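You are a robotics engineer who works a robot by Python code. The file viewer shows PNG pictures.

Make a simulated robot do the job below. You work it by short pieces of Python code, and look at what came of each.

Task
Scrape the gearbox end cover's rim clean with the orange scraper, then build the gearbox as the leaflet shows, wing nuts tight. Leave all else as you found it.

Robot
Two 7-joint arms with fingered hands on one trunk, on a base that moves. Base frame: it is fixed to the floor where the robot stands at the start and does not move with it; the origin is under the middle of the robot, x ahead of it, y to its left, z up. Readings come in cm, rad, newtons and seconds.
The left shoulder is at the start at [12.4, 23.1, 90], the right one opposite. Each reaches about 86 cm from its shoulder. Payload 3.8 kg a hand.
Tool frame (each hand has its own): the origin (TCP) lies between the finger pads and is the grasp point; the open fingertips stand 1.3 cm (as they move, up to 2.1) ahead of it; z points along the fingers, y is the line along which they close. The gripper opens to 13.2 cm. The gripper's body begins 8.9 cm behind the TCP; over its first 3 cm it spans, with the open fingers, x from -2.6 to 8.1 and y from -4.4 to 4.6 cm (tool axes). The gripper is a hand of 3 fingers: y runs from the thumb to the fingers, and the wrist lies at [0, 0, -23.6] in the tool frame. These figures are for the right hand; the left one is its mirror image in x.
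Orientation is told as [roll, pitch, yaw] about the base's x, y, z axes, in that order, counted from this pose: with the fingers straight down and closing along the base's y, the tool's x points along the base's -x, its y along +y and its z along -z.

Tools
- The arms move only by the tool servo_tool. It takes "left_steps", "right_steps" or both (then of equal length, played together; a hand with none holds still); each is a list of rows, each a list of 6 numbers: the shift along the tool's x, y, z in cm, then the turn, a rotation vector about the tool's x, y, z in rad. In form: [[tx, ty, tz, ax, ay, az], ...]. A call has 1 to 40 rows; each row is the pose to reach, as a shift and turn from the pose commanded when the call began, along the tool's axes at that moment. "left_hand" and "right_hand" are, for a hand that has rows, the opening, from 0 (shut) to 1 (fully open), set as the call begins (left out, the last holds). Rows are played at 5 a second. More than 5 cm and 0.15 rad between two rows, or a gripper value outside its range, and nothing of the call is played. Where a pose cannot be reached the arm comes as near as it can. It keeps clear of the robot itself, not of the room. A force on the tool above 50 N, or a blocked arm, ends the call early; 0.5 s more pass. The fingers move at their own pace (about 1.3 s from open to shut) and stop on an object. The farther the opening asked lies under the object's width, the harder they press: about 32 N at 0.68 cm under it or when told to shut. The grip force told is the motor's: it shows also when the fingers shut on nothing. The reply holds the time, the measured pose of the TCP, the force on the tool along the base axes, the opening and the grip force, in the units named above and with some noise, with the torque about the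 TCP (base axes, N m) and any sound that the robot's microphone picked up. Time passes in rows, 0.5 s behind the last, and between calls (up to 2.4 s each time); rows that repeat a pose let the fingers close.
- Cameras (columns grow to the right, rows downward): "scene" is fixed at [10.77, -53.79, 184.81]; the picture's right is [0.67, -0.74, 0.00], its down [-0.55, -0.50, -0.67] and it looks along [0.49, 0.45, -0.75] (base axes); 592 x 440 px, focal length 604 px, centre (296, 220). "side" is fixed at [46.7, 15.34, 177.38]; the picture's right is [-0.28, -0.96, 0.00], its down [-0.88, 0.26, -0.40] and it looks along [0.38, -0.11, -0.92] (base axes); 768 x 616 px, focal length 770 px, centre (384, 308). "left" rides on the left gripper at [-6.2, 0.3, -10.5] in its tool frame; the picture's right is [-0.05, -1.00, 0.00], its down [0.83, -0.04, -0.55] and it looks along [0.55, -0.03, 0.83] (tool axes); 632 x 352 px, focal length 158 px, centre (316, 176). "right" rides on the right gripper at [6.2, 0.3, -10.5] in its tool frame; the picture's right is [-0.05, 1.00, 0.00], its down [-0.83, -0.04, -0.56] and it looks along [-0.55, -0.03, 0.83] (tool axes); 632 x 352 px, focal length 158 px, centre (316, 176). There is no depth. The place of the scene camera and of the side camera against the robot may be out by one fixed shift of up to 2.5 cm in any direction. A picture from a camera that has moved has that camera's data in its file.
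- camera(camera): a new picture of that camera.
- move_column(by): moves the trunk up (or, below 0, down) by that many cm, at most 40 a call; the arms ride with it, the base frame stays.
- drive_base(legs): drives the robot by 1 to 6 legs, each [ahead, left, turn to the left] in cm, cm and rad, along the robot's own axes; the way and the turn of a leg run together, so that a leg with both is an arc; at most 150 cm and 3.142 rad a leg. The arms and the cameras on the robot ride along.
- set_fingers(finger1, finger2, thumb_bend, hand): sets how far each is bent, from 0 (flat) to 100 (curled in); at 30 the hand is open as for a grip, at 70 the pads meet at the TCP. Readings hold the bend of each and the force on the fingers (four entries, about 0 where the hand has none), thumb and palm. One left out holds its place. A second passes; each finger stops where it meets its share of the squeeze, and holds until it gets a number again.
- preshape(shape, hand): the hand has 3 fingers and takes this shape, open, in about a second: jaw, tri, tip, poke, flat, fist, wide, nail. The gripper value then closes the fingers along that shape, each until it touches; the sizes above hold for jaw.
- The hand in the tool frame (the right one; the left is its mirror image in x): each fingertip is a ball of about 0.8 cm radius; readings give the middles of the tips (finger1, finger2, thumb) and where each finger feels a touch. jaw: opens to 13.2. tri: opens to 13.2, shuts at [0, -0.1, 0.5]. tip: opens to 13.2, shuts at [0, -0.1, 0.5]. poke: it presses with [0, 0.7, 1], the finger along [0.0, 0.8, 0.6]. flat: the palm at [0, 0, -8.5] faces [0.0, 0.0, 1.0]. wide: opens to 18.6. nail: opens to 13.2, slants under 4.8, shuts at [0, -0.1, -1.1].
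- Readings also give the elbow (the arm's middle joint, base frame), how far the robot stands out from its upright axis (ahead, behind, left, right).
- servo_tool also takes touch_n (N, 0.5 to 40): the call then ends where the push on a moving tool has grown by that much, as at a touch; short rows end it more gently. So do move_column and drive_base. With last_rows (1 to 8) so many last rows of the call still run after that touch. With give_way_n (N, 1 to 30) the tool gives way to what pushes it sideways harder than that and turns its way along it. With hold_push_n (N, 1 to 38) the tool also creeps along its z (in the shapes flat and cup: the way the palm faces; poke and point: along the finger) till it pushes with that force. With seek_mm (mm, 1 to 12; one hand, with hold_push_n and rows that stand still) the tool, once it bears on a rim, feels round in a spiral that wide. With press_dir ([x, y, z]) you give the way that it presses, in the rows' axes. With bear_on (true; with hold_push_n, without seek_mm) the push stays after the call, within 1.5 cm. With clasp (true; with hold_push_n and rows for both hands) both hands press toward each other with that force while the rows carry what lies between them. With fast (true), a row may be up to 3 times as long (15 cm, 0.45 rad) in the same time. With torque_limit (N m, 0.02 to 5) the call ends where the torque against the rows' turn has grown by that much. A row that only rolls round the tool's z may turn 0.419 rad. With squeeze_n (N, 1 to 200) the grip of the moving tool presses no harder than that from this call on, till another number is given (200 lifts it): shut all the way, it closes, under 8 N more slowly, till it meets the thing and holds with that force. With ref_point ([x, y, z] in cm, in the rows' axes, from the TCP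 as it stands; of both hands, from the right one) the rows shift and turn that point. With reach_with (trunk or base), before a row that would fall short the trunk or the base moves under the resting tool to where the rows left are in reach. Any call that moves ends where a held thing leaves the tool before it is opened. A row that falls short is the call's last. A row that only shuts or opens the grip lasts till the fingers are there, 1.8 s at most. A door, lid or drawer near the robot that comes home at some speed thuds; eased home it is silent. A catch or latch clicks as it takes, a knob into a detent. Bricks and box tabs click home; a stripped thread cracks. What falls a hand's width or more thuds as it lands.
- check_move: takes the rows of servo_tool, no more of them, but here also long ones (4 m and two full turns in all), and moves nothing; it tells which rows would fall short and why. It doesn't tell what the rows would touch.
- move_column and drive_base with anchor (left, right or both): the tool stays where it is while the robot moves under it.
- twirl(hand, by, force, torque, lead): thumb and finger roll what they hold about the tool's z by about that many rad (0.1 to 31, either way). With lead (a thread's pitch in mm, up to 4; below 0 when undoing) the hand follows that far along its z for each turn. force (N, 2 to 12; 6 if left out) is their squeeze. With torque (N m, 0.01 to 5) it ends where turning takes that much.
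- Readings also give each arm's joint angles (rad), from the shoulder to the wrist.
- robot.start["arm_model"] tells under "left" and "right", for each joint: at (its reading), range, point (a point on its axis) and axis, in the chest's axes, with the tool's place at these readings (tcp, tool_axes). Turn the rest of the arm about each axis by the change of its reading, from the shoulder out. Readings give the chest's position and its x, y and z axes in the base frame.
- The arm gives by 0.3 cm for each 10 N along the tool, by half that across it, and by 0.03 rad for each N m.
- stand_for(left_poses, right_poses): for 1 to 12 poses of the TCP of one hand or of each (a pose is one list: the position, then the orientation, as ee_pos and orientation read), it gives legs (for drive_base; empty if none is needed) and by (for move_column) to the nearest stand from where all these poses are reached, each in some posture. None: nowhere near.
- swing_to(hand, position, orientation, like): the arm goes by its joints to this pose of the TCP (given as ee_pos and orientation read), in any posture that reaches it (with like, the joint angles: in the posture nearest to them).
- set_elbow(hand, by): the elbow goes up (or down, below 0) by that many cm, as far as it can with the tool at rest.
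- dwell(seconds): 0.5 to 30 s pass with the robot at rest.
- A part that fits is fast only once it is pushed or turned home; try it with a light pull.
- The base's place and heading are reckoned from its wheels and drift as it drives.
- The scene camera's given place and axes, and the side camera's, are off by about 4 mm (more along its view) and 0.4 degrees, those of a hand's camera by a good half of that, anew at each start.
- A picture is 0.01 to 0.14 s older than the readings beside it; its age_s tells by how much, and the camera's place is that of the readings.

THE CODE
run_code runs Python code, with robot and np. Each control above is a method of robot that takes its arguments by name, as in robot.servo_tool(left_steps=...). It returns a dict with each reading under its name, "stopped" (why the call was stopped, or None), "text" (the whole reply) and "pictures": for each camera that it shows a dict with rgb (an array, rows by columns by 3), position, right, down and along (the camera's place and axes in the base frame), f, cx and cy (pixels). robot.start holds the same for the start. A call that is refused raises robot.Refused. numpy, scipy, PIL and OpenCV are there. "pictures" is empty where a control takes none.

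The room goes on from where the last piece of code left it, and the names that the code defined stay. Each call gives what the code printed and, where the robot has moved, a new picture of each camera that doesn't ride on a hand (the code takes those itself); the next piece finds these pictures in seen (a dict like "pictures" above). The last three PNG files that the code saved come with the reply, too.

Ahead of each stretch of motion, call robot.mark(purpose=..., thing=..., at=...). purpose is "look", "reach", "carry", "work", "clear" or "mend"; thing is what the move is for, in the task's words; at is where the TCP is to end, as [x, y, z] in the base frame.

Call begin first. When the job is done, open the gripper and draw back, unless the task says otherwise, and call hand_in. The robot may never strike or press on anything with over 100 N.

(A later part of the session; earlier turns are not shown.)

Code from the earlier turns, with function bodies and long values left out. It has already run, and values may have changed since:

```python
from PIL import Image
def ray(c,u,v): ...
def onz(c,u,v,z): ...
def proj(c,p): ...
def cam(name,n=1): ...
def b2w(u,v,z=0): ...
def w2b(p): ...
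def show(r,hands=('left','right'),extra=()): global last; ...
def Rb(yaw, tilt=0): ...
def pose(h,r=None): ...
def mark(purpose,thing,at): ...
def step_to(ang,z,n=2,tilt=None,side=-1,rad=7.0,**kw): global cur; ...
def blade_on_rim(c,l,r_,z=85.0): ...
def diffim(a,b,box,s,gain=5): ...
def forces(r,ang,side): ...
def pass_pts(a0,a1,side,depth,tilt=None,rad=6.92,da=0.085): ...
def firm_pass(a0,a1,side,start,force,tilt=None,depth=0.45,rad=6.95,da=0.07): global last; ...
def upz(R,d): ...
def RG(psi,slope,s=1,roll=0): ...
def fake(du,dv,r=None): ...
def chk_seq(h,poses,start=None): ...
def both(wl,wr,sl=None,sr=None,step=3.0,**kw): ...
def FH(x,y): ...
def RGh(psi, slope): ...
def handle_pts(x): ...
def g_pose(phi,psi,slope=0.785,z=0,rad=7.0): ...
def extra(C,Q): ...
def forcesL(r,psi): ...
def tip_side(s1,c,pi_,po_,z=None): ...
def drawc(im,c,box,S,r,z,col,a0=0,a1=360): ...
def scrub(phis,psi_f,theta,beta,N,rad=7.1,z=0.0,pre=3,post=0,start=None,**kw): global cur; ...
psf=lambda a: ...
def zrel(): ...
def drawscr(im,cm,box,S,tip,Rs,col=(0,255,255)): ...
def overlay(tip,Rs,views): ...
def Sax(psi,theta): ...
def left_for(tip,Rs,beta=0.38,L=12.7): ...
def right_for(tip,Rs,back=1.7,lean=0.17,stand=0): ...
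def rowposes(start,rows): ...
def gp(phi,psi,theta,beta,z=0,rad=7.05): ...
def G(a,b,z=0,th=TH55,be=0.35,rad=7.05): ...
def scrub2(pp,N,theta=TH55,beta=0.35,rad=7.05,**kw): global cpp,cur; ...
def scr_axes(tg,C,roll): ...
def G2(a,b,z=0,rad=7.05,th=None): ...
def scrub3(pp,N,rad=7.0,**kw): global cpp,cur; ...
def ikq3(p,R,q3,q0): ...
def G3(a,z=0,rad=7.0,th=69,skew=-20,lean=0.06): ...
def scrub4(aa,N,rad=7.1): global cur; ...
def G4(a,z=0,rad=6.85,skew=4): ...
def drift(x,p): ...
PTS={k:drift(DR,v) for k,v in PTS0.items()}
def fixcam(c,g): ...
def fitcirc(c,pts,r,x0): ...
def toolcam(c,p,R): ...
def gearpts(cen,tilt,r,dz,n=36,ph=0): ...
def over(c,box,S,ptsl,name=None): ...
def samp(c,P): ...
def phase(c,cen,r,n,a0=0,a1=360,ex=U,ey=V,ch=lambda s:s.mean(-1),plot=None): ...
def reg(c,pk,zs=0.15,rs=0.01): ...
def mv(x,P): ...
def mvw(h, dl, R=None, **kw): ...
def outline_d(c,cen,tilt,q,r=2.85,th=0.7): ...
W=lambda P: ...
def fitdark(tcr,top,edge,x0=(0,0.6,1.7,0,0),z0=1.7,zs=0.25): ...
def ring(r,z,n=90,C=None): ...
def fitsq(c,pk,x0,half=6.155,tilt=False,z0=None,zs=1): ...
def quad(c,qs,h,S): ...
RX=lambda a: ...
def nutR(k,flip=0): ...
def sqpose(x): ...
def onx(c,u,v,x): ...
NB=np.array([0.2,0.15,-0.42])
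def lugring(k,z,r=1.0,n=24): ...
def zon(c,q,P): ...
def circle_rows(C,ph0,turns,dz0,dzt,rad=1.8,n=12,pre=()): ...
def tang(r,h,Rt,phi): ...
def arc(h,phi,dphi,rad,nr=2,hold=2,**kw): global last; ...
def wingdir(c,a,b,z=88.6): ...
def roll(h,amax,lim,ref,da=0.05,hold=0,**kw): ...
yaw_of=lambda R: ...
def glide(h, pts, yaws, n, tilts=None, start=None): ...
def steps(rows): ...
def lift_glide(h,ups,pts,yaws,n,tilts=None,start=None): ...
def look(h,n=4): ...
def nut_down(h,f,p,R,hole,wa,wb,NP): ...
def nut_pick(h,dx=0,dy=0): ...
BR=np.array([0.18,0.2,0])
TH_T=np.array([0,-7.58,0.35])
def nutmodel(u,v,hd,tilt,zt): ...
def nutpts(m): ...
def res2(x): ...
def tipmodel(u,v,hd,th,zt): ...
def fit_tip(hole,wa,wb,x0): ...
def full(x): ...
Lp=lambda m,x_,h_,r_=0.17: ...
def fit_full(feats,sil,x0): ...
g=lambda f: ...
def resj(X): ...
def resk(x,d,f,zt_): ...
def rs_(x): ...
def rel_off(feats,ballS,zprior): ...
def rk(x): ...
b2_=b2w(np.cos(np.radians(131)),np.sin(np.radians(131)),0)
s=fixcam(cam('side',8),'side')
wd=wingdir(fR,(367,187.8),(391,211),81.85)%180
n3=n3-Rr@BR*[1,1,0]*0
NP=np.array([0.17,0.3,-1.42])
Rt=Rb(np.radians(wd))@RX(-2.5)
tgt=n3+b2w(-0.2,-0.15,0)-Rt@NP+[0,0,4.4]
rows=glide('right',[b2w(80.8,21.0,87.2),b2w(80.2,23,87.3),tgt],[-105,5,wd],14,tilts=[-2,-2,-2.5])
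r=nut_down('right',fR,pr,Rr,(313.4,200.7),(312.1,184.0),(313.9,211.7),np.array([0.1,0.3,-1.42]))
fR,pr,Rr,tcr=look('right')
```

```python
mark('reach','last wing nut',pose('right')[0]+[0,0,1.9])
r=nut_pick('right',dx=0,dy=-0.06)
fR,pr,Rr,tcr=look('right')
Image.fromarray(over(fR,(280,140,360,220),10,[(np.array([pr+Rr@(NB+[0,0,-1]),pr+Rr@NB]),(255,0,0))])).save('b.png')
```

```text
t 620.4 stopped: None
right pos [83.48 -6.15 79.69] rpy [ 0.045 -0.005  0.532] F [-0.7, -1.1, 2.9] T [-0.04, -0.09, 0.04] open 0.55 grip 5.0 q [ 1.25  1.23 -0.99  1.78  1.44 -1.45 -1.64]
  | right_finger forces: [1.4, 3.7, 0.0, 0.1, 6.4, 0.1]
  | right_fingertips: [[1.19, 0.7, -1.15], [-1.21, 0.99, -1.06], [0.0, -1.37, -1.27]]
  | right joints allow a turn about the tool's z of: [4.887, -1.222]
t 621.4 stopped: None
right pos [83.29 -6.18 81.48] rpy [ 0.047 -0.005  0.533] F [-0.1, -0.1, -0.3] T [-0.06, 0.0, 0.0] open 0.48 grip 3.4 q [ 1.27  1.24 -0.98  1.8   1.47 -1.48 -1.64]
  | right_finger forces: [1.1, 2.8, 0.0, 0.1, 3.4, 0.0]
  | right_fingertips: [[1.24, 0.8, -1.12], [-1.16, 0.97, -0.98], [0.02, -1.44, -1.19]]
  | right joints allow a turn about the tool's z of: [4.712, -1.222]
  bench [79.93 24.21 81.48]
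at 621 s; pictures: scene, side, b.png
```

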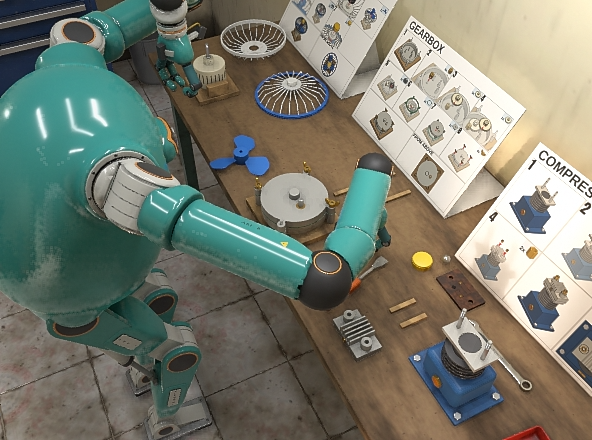

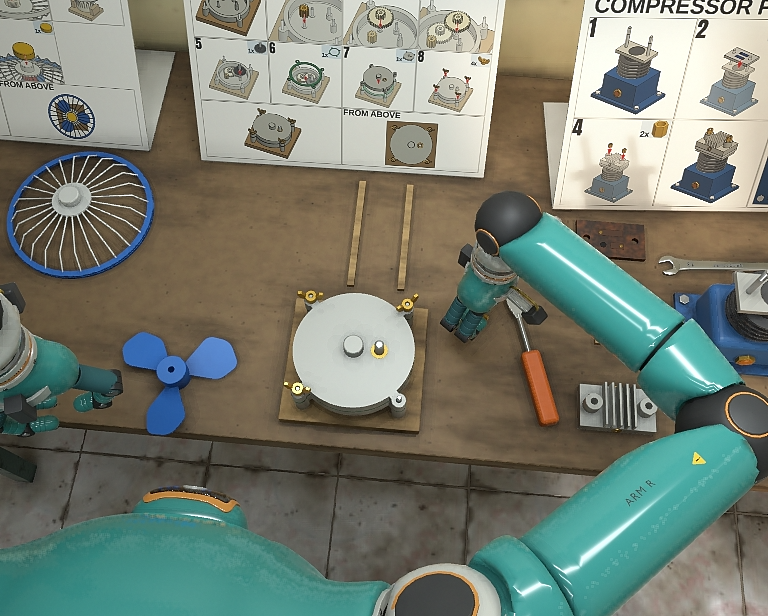

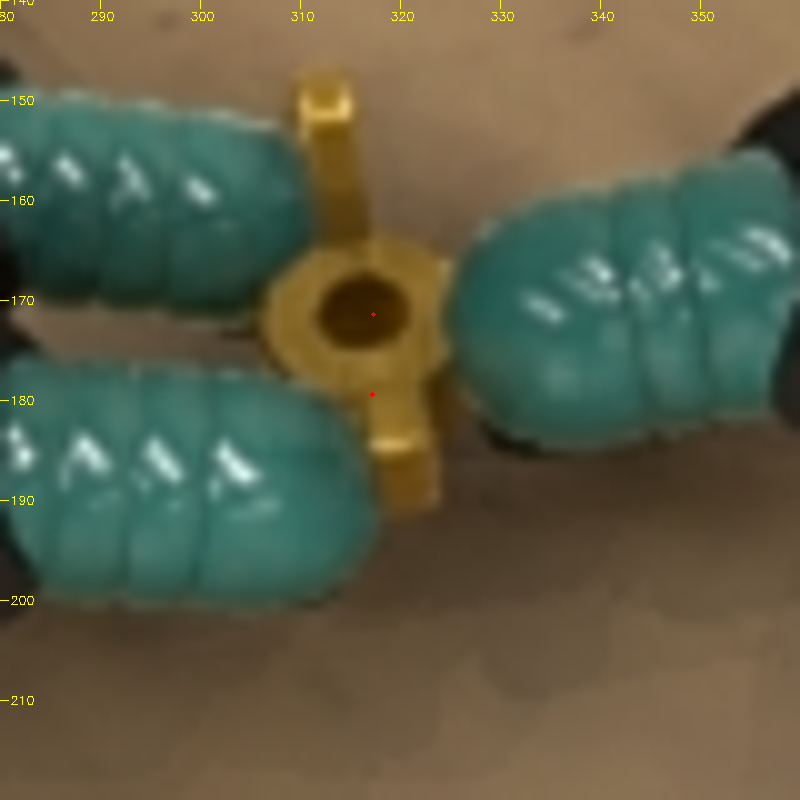

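```python
o_,d_=ray(fR,316.4,171.2);o_=Rr.T@(o_-pr);d_=Rr.T@d_;NB1=o_+d_*(-1.42-o_[2])/d_[2]+[0,0,1.0];print(NB1)
for yw in (158,152,146,140,134):
    Rt=Rb(np.radians(yw));tgt=PTS['studNR']+b2w(0,-0.3,1.5)-Rt@NB1
    rows=glide('right',[b2w(78.8,24.5,87.3),b2w(72.3,27.8,90.6),b2w(66.9,32.6,90.3),tgt],[58,95,yw-9,yw],22,tilts=[0,0,0,0])
    t_=robot.check_move(right_steps=rows)['text'];print(yw,steps(rows),t_[:60])
    if t_.startswith('every row'): break
yw-=4;Rt=Rb(np.radians(yw));tgt=PTS['studNR']+b2w(0,-0.3,1.5)-Rt@NB1
rows=glide('right',[b2w(78.8,24.5,87.3),b2w(72.3,27.8,90.6),b2w(66.9,32.6,90.3),tgt],[58,95,yw-9,yw],22,tilts=[0,0,0,0]);print(steps(rows))
mark('carry','last wing nut onto near-right stud',tgt)
r=robot.servo_tool(right_steps=rows,fast=steps(rows)[1]>0.148);show(r,('right',),extra=('right_fingertips','right_finger forces'))
fR,pr,Rr,tcr=look('right',5)
PTS['baseNR']=np.r_[PTS['studNR'][:2],82.0];PTS['nutFL']=np.r_[PTS['studFL'][:2],87.97]
ims=over(fR,(280,60,600,320),4,[(np.array([PTS[k] for k in ['shaft_','knob_','bush_','nutFL','nutNL','nutFR','studNR','baseNR']]),(255,0,0)),(np.array([pr+Rr@(NB1+[0,0,-1.0]),pr+Rr@NB1]),(255,0,255))],'a.png')
s=fixcam(cam('side',6),'side');q=proj(s,PTS['studNR'])
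over(s,(int(q[0])-30,int(q[1])-30,int(q[0])+30,int(q[1])+30),12,[(np.array([PTS['studNR']+[0,0,z] for z in (0,1.3,2.3)]),(0,255,0))],'b.png');
```

```text
[ 0.18  0.21 -0.42]
158 (1.62, 0.177) every row is in reach
right fingertips at the last pose, as 
(1.6, 0.169)
t 626.2 stopped: None
right pos [73.67  8.05 88.69] rpy [-0.001  0.004  2.326] F [-0.2, 0.2, -0.5] T [-0.01, -0.01, -0.01] open 0.48 grip 3.8 q [ 1.38  1.22 -0.94  2.41  1.52 -1.65 -2.77]
  | right_finger forces: [1.0, 2.8, 0.0, 0.0, 3.4, 0.0]
  | right_fingertips: [[1.24, 0.8, -1.12], [-1.16, 0.97, -0.98], [0.02, -1.44, -1.19]]
  | right joints allow a turn about the tool's z of: [5.76, -0.175]
at 626 s; pictures: scene, side, a.png, b.png
```

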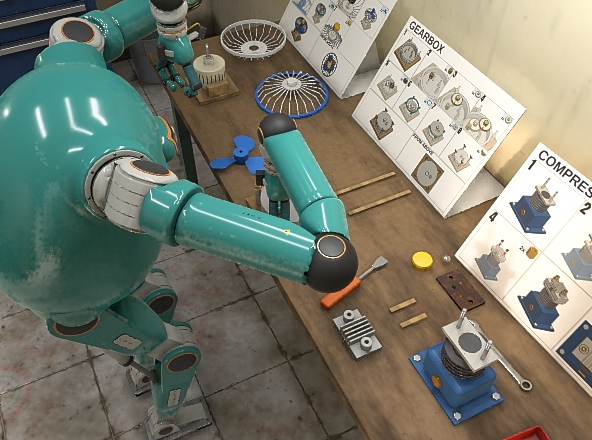

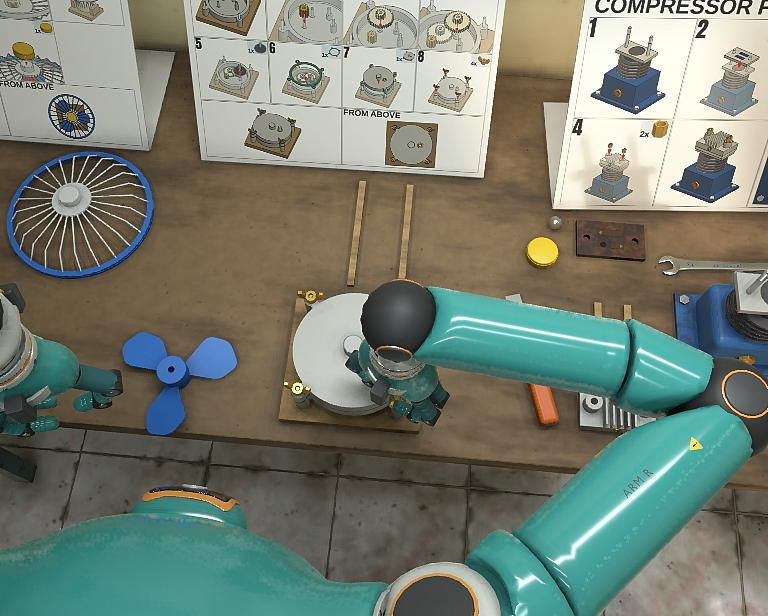

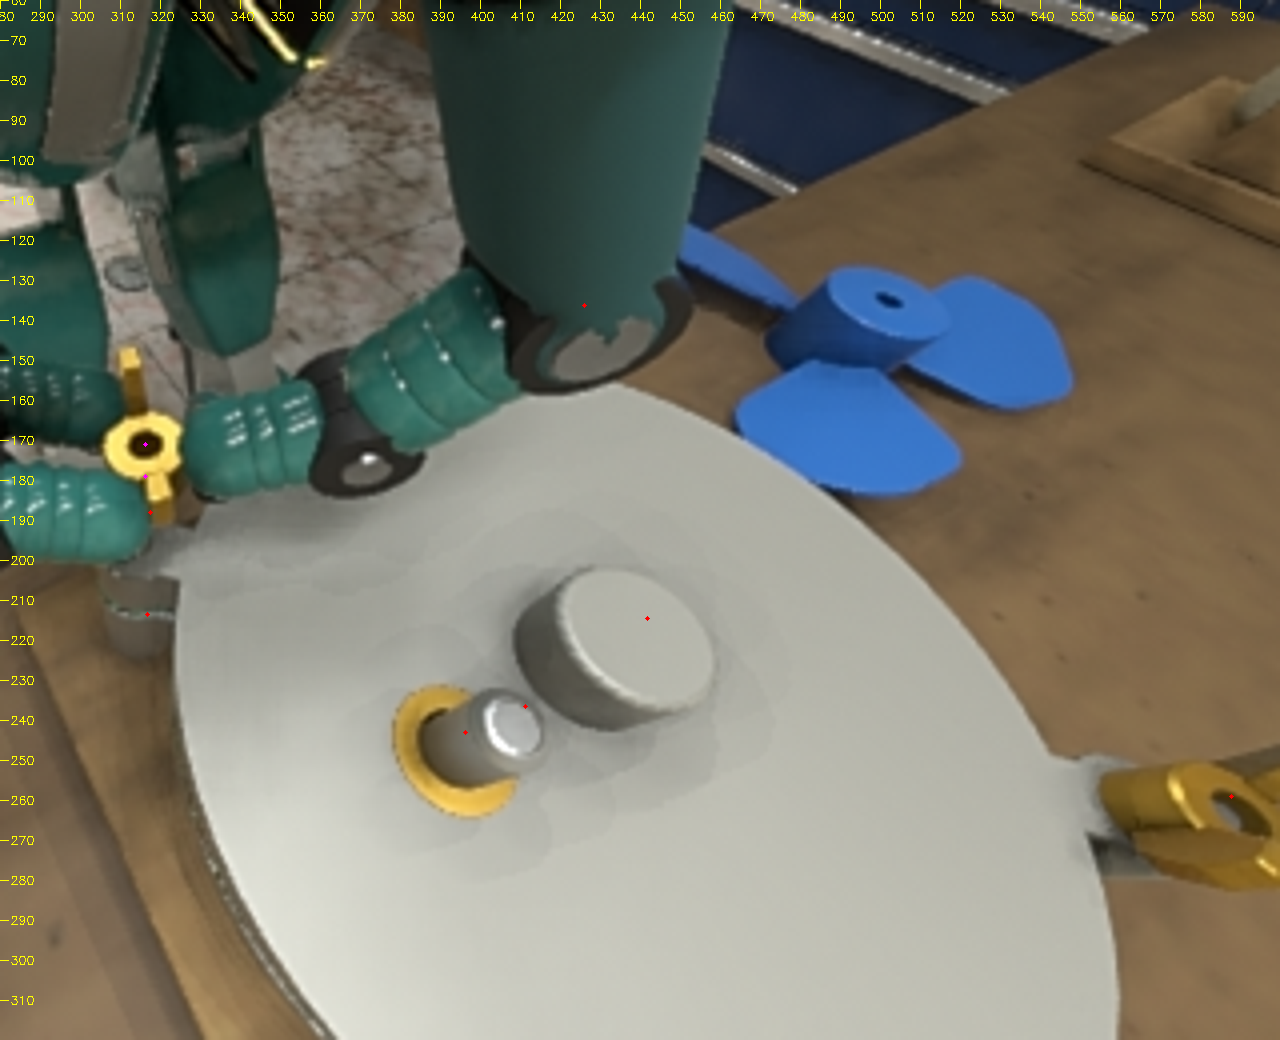

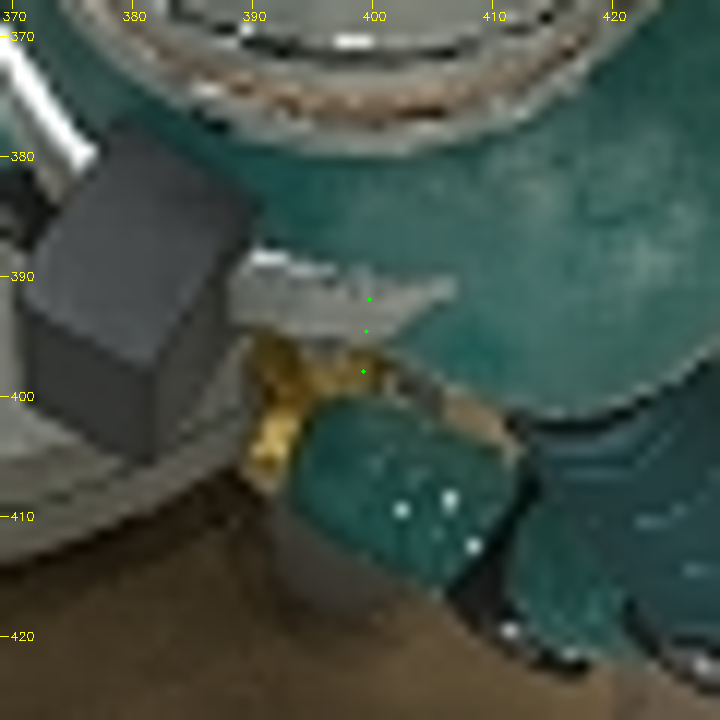

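```python
fx=Rr[:,0].copy();fx[2]=0
PTS['edgeNR']=PTS['topNR_']+0.9*fx;PTS['gkedgeNR']=np.r_[PTS['studNR'][:2],84.97]+0.9*fx
x=reg(fR,{'shaft_':(408.3,242.0),'knob_':(439.0,220.5),'bush_':(393.7,247.7),'nutFL':(590,263),'baseNR':(314.5,216.3),'edgeNR':(314.3,204.0),'gkedgeNR':(314.4,214.0)},rs=0.02,zs=0.5)
e=pr+Rr@NB1-mv(x,PTS['studNR']);print('e',Rr.T@e)
ims=over(fR,(290,160,345,235),12,[(mv(x,lugring('NR',82.0,0.9)),(255,0,0)),(mv(x,lugring('NR',84.95,0.9)),(255,255,0)),(mv(x,lugring('NR',86.94,0.9)),(0,0,255)),(mv(x,PTS['studNR']),(0,255,0))],'a.png')
```

```text
shift [ 0.1  -0.44  0.11  0.  ] res [ 0.1 -0.3  0.9 -1.9 -0.3 -0.1 -0.5  1.  -0.7 -0.2  0.4  1.  -0.3  0.5]
e [-0.27 -0.26 -1.28]
at 626 s; pictures: a.png
```

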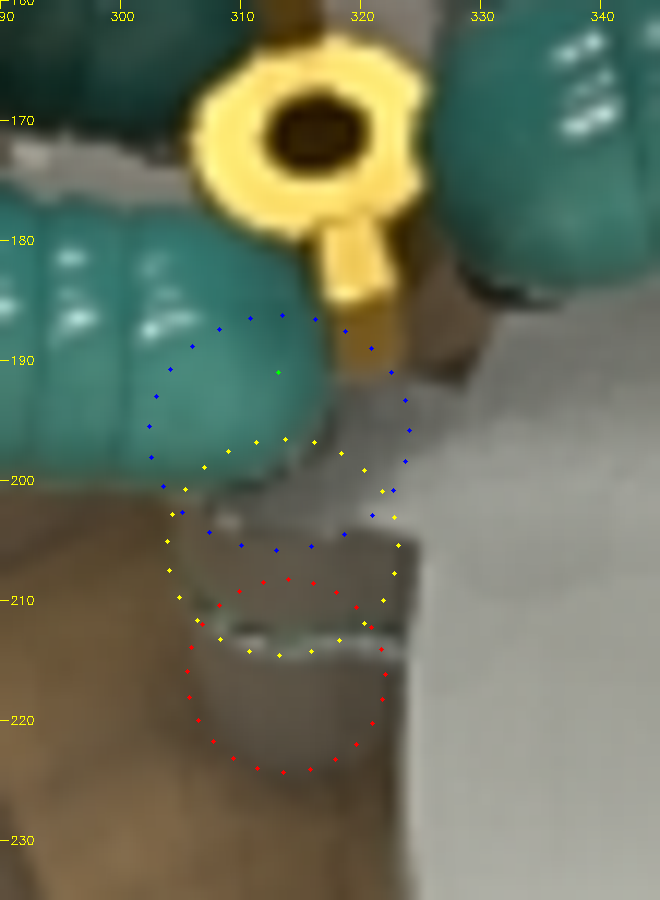

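```python
print(Rr.T@(pose('right')[0]-tgt),Rr.T@(pr-tgt))
ex=Rr@np.array([0.3,0.14,0]);ex[2]=0
mark('carry','last wing nut onto near-right stud',pr+ex-[0,0,1.7])
pA=pose('right')[0]
r=mvw('right',[ex*min(1,z/0.6)-[0,0,z] for z in (0.3,0.6,0.9,1.2,1.45,1.7,1.9,2.1,2.3)],touch_n=1.5)
fR,pr2,Rr2,tcr=look('right',5);print(Rr.T@(pr2-pr),Rr.T@(pose('right')[0]-pA))
over(fR,(290,150,490,290),6,[(np.array([mv(x,PTS[k]) for k in ['shaft_','knob_','bush_','baseNR','edgeNR','gkedgeNR']]),(255,0,0))],'b.png')
ims=over(fR,(290,155,345,230),12,[(mv(x,lugring('NR',82.0,0.9)),(255,0,0)),(mv(x,lugring('NR',84.95,0.9)),(255,255,0)),(mv(x,lugring('NR',86.94,0.9)),(0,0,255)),(mv(x,PTS['studNR']),(0,255,0)),(np.array([pr2+Rr2@(NB1+[0,0,-1.0]),pr2+Rr2@NB1]),(255,0,255))],'a.png')
```

```text
[ 0.06 -0.09  0.14] [-0.1  -0.17  0.11]
t 628.0 stopped: stopped in row 7 (right hand): the force on the tool changed by as much as was asked; the commanded pose now lies on the row's line, as far along as the tool got
right pos [73.73  7.62 87.18] rpy [-0.002  0.003  2.325] F [0.4, -2.5, -1.9] T [0.03, 0.01, 0.02] open 0.46 grip 4.1 q [ 1.34  1.22 -0.96  2.4   1.48 -1.63 -2.79]
  | right_finger forces: [1.7, 3.3, 0.0, 0.1, 3.0, 0.0]
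  | right_fingertips: [[1.24, 0.8, -1.12], [-1.16, 0.97, -0.98], [-0.02, -1.37, -1.03]]
  | right joints allow a turn about the tool's z of: [5.76, -0.175]
  | stopped in row 7 (right hand): the force on the tool changed by as much as was asked; the commanded pose now lies on the row's line, as far along as the tool got
  bench [66.05 33.65 87.18]
[0.38 0.34 1.55] [0.35 0.25 1.51]
at 628 s; pictures: scene, side, b.png, a.png
```

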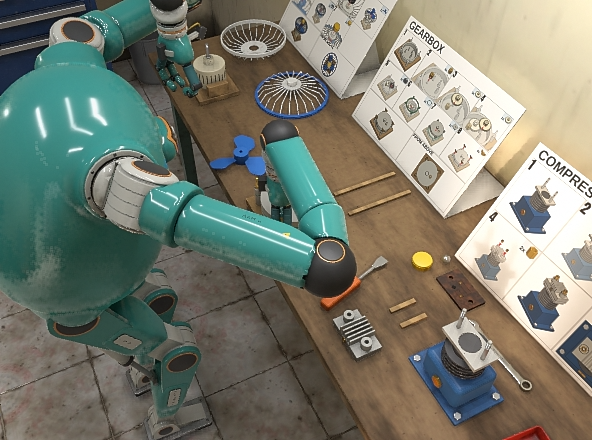

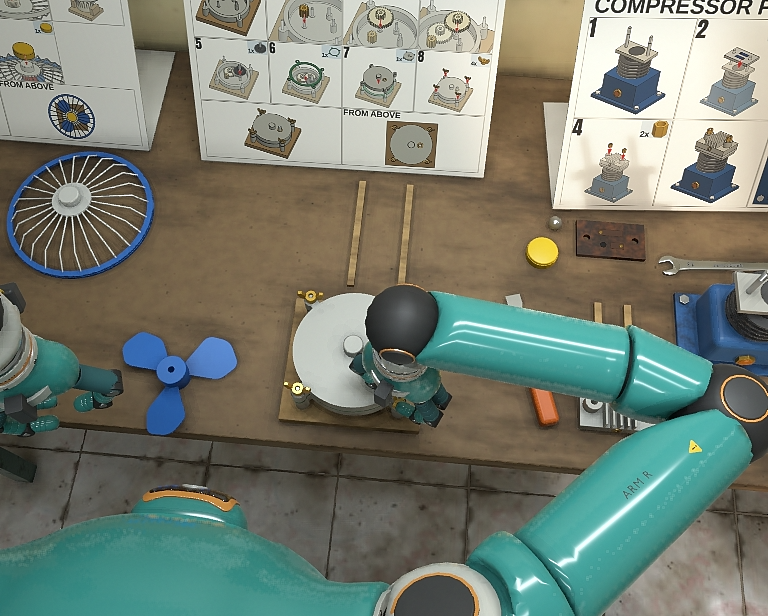

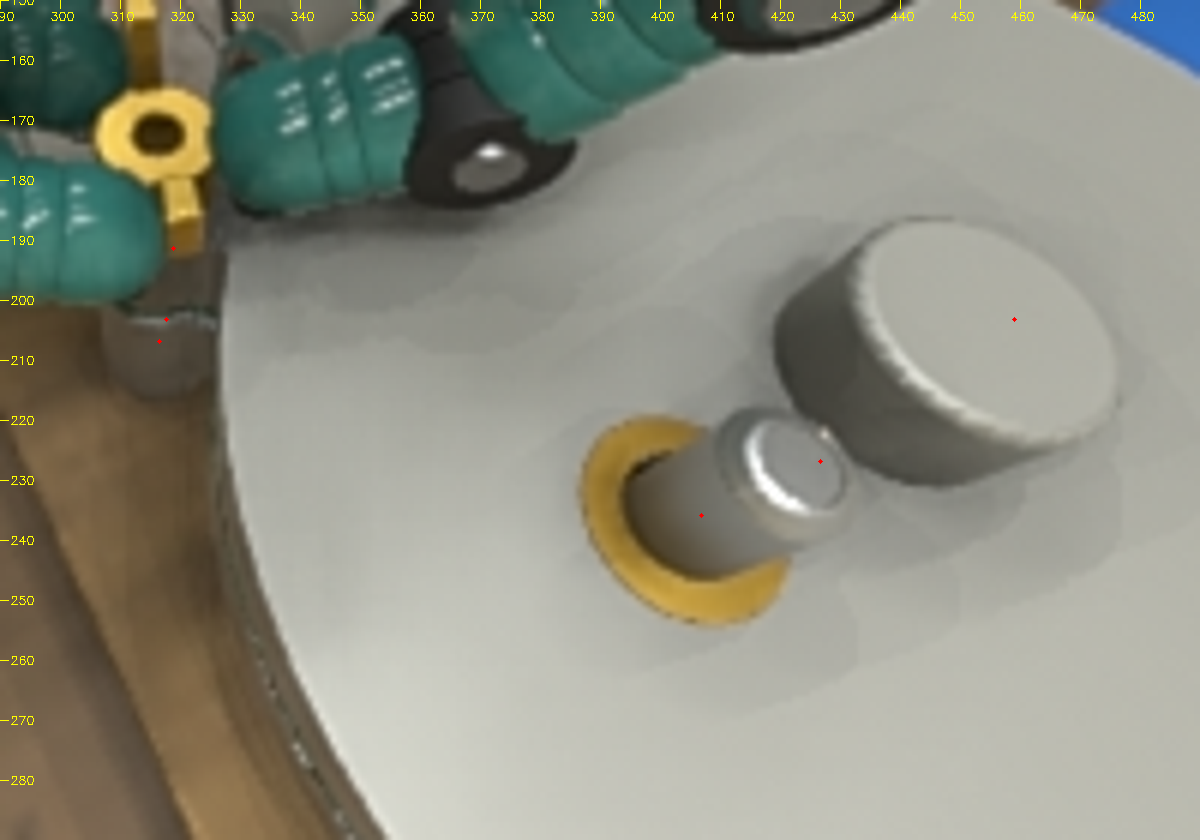

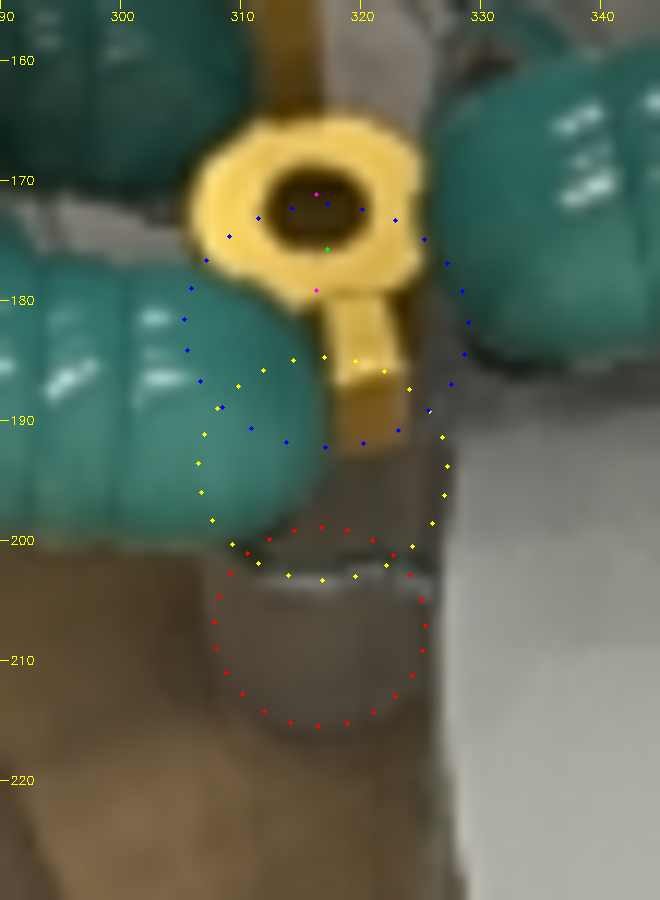

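```python
mark('work','wing nut on near-right stud',pr2-[0,0,0.15])
angs=[0.15,0.4]+list(np.arange(0.75,5.31,0.35))+[5.5]
r=robot.servo_tool(right_steps=[[0,0,0,0,0,float(a)] for a in angs],hold_push_n=2,torque_limit=0.15)
show(r,('right',),extra=('right_fingertips','right_finger forces'))
fR,pr4,Rr4,tcr=look('right')
print(pr4-pr2,yaw_of(Rr4))
ims=over(fR,(240,110,400,240),6,[(np.array([pr4+Rr4@(NB1+[0,0,-1.0]),pr4+Rr4@NB1]),(255,0,255))],'a.png')
```

```text
t 632.1 stopped: None
right pos [73.83  7.75 86.96] rpy [0.008 0.004 3.101] F [-2.4, -1.8, 2.4] T [-0.01, 0.03, 0.02] open 0.51 grip 5.0 q [ 1.15  1.08 -0.72  2.39  1.41 -1.83  2.69]
  | right_finger forces: [1.2, 6.0, 0.1, 0.0, 4.0, 0.0]
  | right_fingertips: [[1.23, 0.7, -1.24], [-1.27, 1.0, -1.11], [0.04, -1.34, -1.18]]
  | right joints allow a turn about the tool's z of: [0.349, -5.585]
[-0.05  0.15 -0.11] -161.27233061891218
at 632 s; pictures: scene, side, a.png
```

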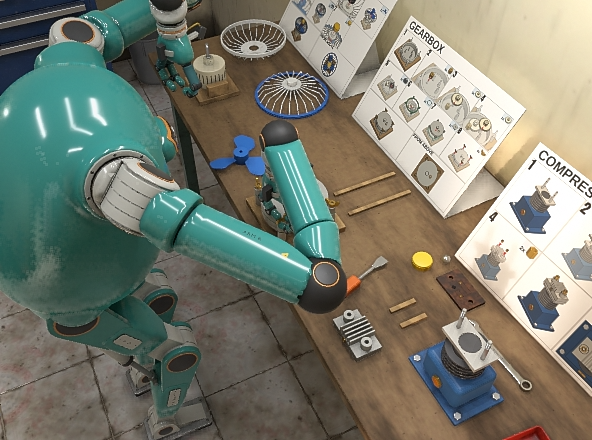

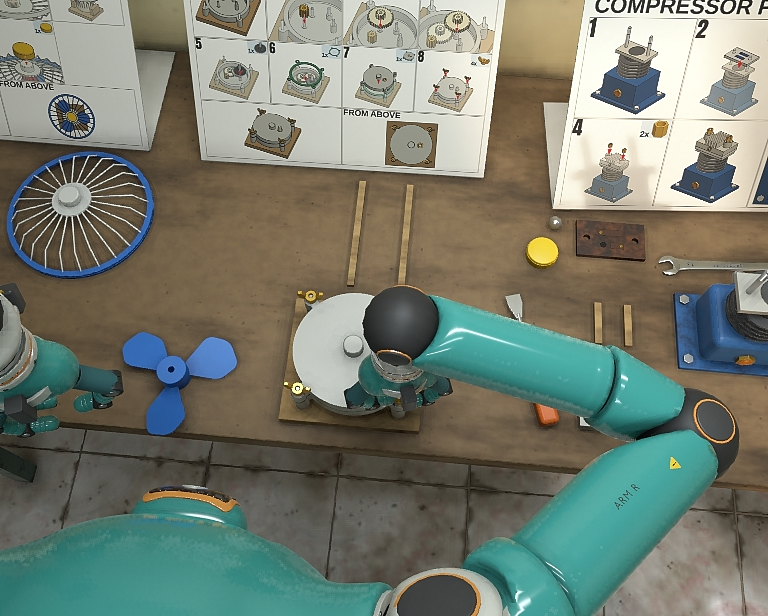

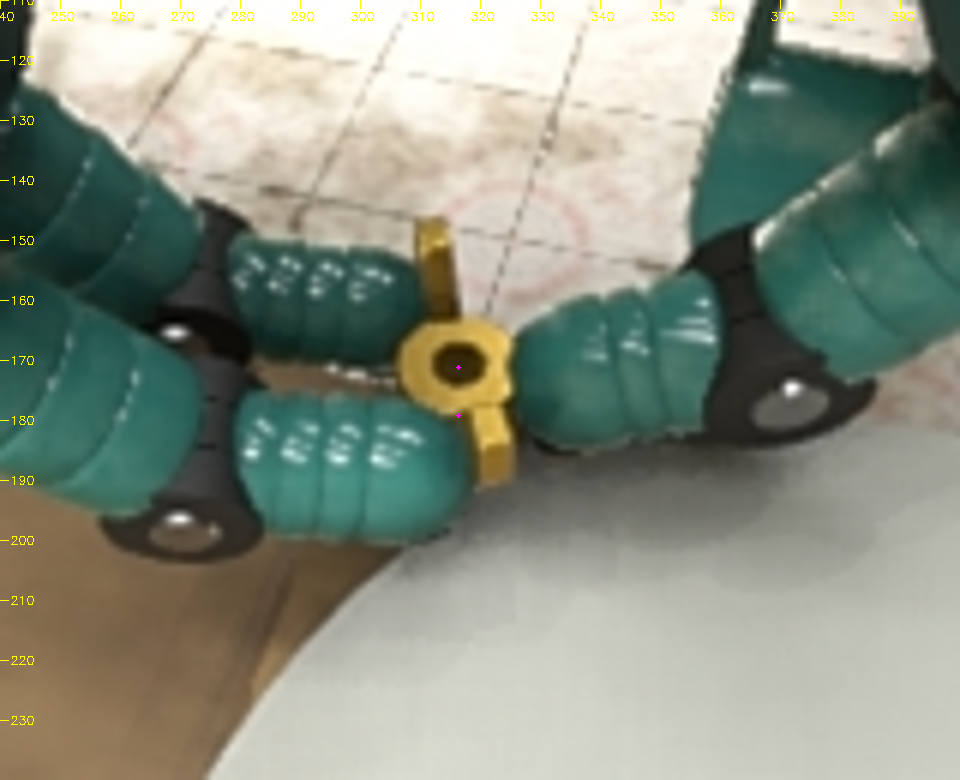

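```python
o_,d_=ray(fR,316.4,170.5);o_=Rr4.T@(o_-pr4);d_=Rr4.T@d_;nb=o_+d_*(-1.45-o_[2])/d_[2];print(nb)
NRarm=(pr4+pose('right')[0]+pr2)/3+Rr4@(np.r_[nb[:2],0]-BR);NRarm[2]=0;print(NRarm,w2b(NRarm))
mark('clear','wing nut on near-right stud',pr4+[0,0,3.5])
r=mvw('right',[[0,0,0],[0,0,0],[0,0,0.6],[0,0,1.8],[0,0,3.0],[0,0,3.5]],right_hand=0.2,squeeze_n=32)
yw=-155;Rt=Rb(np.radians(yw))
tip=NRarm+1.8*b2w(np.cos(np.radians(124)),np.sin(np.radians(124)),0)+[0,0,90.0]
tgt=tip-Rt@TH_T
rows=glide('right',[tgt],[yw],7);print(steps(rows),tgt)
mark('reach','wing nut on near-right stud',tgt)
r=robot.servo_tool(right_steps=rows,right_hand=1.0);show(r,('right',),extra=('right_fingertips',))
fR,pr,Rr,tcr=look('right')
Image.fromarray(over(fR,(340,110,500,250),6,[(np.array([NRarm+[0,0,88.3],pr+Rr@(TH_T+BR)]),(255,0,0))])).save('a.png')
```

```text
[ 0.14  0.21 -1.45]
[73.65  7.76  0.  ] [65.92 33.75  0.  ]
t 635.2 stopped: None
right pos [73.7   7.63 90.53] rpy [0.006 0.001 3.11 ] F [-0.2, 0.4, 0.2] T [-0.02, -0.03, -0.02] open 2.46 grip 0.1 q [ 1.31  1.17 -0.78  2.4   1.56 -1.77  2.72]
  | right_finger forces: [0.1, 0.1, 0.0, 0.0, 0.0, 0.0]
  | right_fingertips: [[1.13, 1.99, -1.06], [-1.08, 2.12, -1.03], [-0.06, -2.35, -1.19]]
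  | right joints allow a turn about the tool's z of: [0.175, -5.585]
  bench [66.01 33.65 90.53]
(1.04, 0.018) [73.76  1.96 90.35]
t 637.0 stopped: None
right pos [74.03  2.21 90.14] rpy [-0.008  0.002 -3.084] F [-0.5, 0.0, 0.7] T [0.02, 0.02, 0.02] open 13.19 grip 0.1 q [ 1.2   1.34 -0.71  2.33  1.57 -1.69  2.4 ]
  | right_fingertips: [[1.2, 7.33, 0.5], [-1.15, 7.41, 0.53], [-0.05, -7.59, 0.43]]
  | right joints allow a turn about the tool's z of: [0.524, -5.411]
at 637 s; pictures: scene, side, a.png
```

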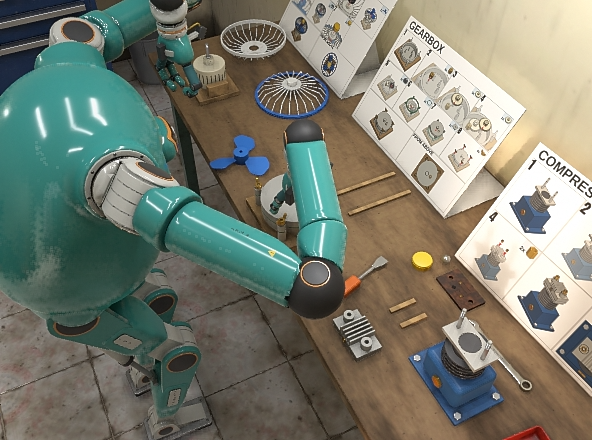

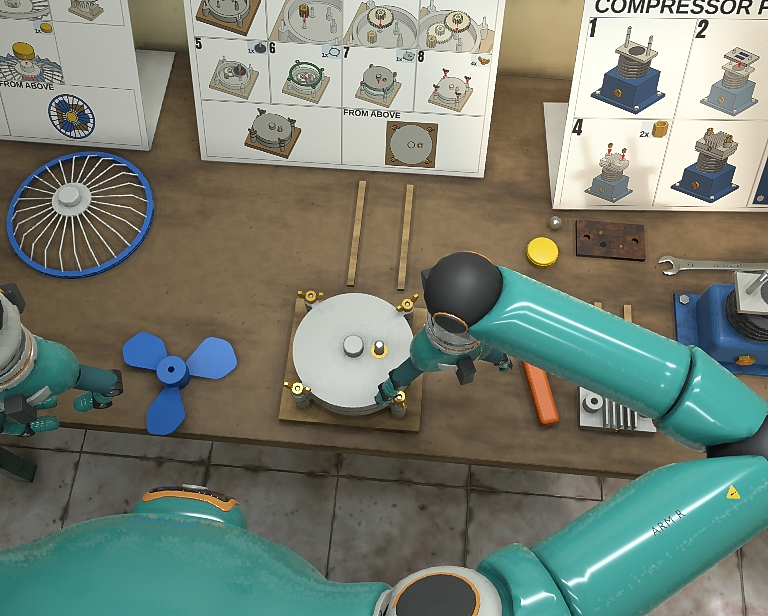

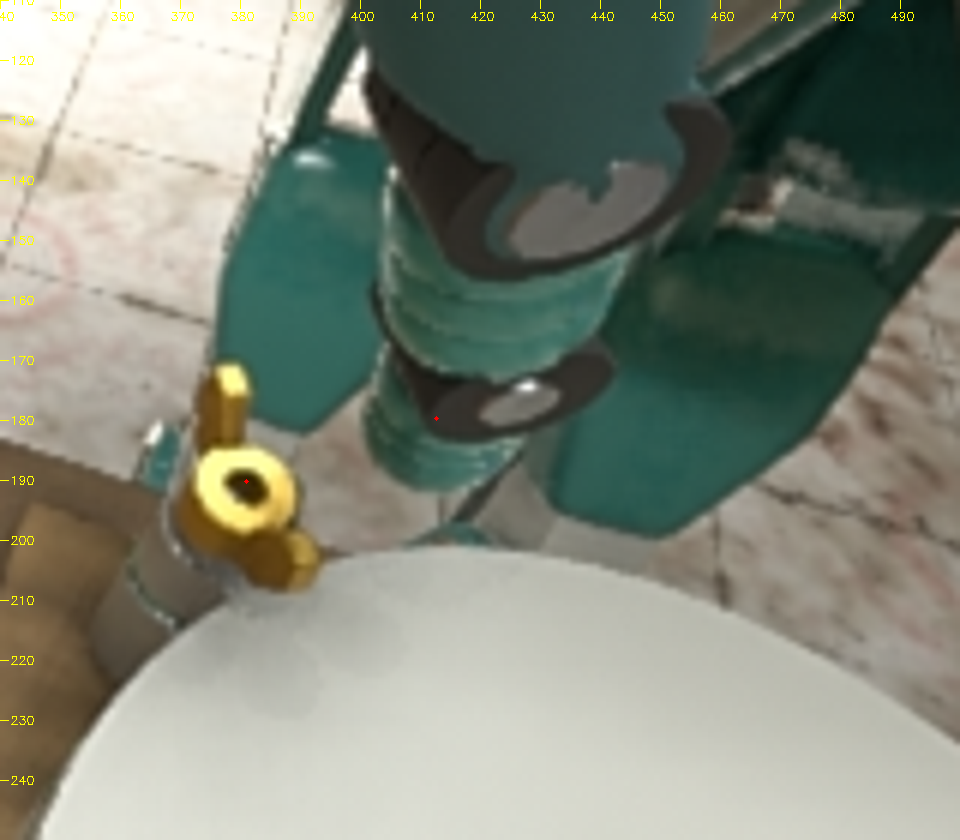

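```python
n0=onz(fR,381.0,191.0,88.25);print(n0,NRarm)
th=pr+Rr@(TH_T+BR)
C=(Rr.T@(n0-th));print('C',C,'thumb',th)
C=(2*C[:2]+(Rt.T@(NRarm-(tgt+Rt@TH_T)))[:2])/3;print(C,np.linalg.norm(C))
ph0=np.arctan2(-C[1],-C[0]);dz0=1.5
rows=circle_rows(C,ph0,3.8,dz0,0.1,rad=1.82,n=10,pre=[[0,0,0.7,0,0,0],[C[0]+1.82*np.cos(ph0),C[1]+1.82*np.sin(ph0),dz0,0,0,0]])
mark('work','wing nut on near-right stud',tgt-[0,0,1.9])
r=robot.servo_tool(right_steps=rows,touch_n=6);show(r,('right',),extra=('right_fingertips','right_finger forces'))
fR,pr,Rr,tcr=look('right')
Image.fromarray(over(fR,(340,110,500,250),6,[(np.array([NRarm+[0,0,87.9],pr+Rr@(TH_T+BR)]),(255,0,0))])).save('a.png')
s=fixcam(cam('side',6),'side');q=proj(s,PTS['studNR'])
over(s,(int(q[0])-30,int(q[1])-30,int(q[0])+30,int(q[1])+30),12,[(np.array([PTS['studNR']+[0,0,z] for z in (0.25,)]),(0,255,0))],'b.png');
```

```text
[73.69  7.77 88.25] [73.65  7.76  0.  ]
C [-0.01  1.95  1.66] thumb [73.58  9.71 89.93]
[0.09 1.89] 1.8943747367739676
t 655.0 stopped: stopped in row 40 (right hand): the force on the tool changed by as much as was asked; the commanded pose now lies on the row's line, as far along as the tool got
right pos [74.02 -1.22 88.7 ] rpy [0.005 0.027 3.116] F [4.7, -0.8, 0.5] T [-0.05, 0.18, -0.17] open 13.15 grip 0.1 q [ 1.12  1.44 -0.69  2.31  1.53 -1.6   2.37]
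  | right_finger forces: [0.0, 0.1, 0.0, 0.0, 1.0, 0.0]
  | right_fingertips: [[1.2, 7.33, 0.5], [-1.15, 7.41, 0.53], [-0.01, -7.39, 0.56]]
  | right joints allow a turn about the tool's z of: [0.524, -5.236]
  | stopped in row 40 (right hand): the force on the tool changed by as much as was asked; the commanded pose now lies on the row's line, as far along as the tool got
at 655 s; pictures: scene, side, a.png, b.png
```

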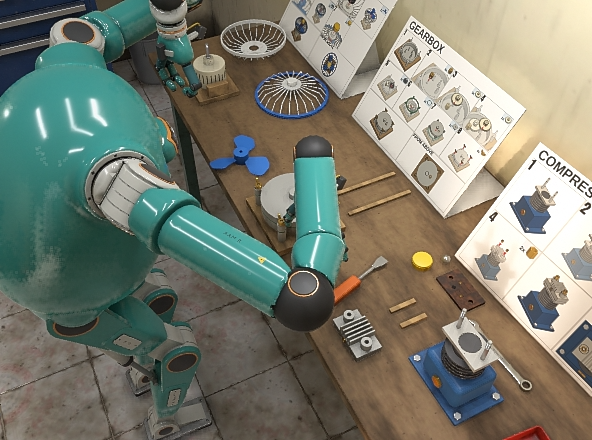

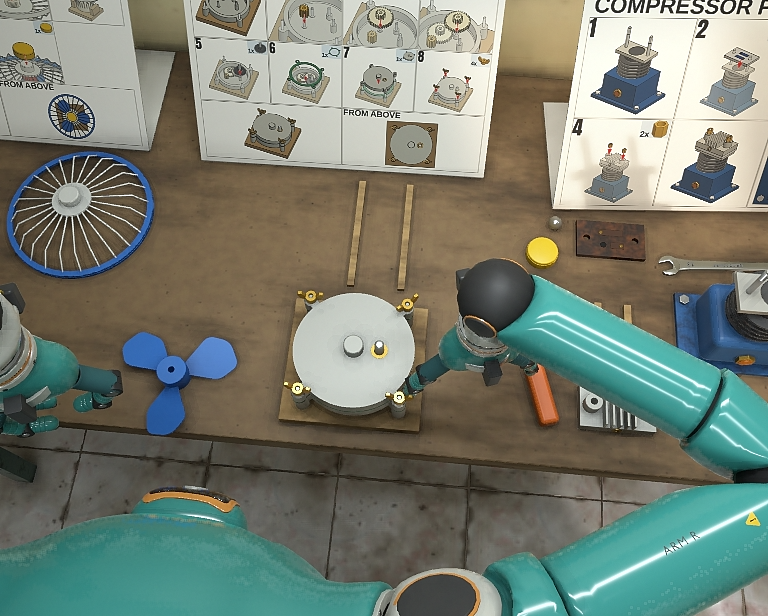

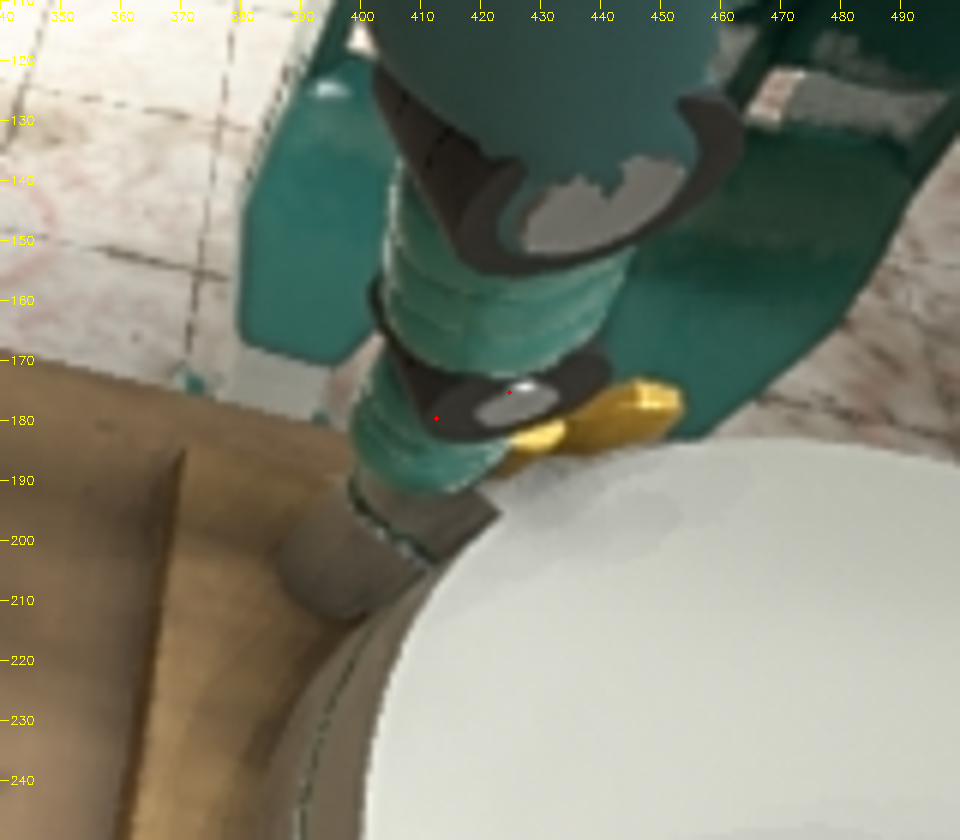

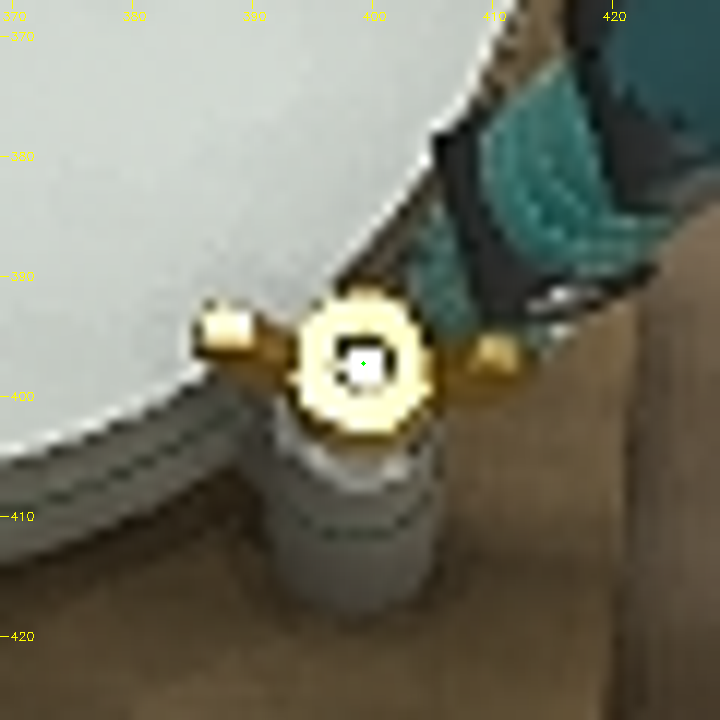

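```python
p0,R0c=pose('right')
wd=wingdir(s,(388,394.2),(410.2,396.5));print('wing',wd)
mark('clear','wing nut on near-right stud',p0+[0.5,-0.1,1.8])
r=mvw('right',[[0.4,-0.1,0.1],[0.6,-0.1,0.9],[0.5,0,1.7]])
yw=wd-70-180;Rt=Rb(np.radians(yw));NC=np.array([0.6,-0.1,0])
tgt=NRarm-Rt@NC+[0,0,89.2]
rows=glide('right',[tgt+[0.1,-0.9,1.0],tgt],[yw+1,yw],9);print(steps(rows),yw)
mark('reach','wing nut on near-right stud',tgt)
r=robot.servo_tool(right_steps=rows+[rows[-1]],right_hand=0.12);show(r,('right',),extra=('right_fingertips',))
fR,pr,Rr,tcr=look('right')
Image.fromarray(over(fR,(270,140,370,230),9,[(np.array([NRarm+[0,0,87.85]]),(255,0,0)),(np.array([pr+Rr@np.array([0.78,0.12,pr[2]-87.85])]),(0,255,0))])).save('a.png')
```

```text
wing 88.33825162056822
t 656.1 stopped: None
right pos [74.15 -1.16 90.41] rpy [0.001 0.022 3.139] F [0.0, 0.9, 0.1] T [-0.03, 0.02, 0.0] open 13.21 grip 0.2 q [ 1.16  1.44 -0.67  2.29  1.58 -1.64  2.34]
  | right_finger forces: [0.1, 0.0, 0.1, 0.1, 0.1, 0.0]
  | right_fingertips: [[1.2, 7.33, 0.5], [-1.15, 7.41, 0.53], [-0.01, -7.49, 0.36]]
  | right joints allow a turn about the tool's z of: [0.524, -5.236]
  bench [69.6  25.61 90.41]
(1.32, 0.022) -161.6617483794318
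t 658.6 stopped: None
right pos [73.04  7.61 89.04] rpy [0.    0.    3.095] F [0.2, 0.6, 0.4] T [-0.01, -0.02, 0.0] open 1.84 grip 2.8 q [ 1.28  1.18 -0.79  2.42  1.52 -1.75  2.74]
  | right_fingertips: [[1.2, 1.57, -1.12], [-1.19, 1.59, -1.05], [0.01, -1.89, -1.18]]
  | right joints allow a turn about the tool's z of: [0.175, -5.76]
at 659 s; pictures: scene, side, a.png
```

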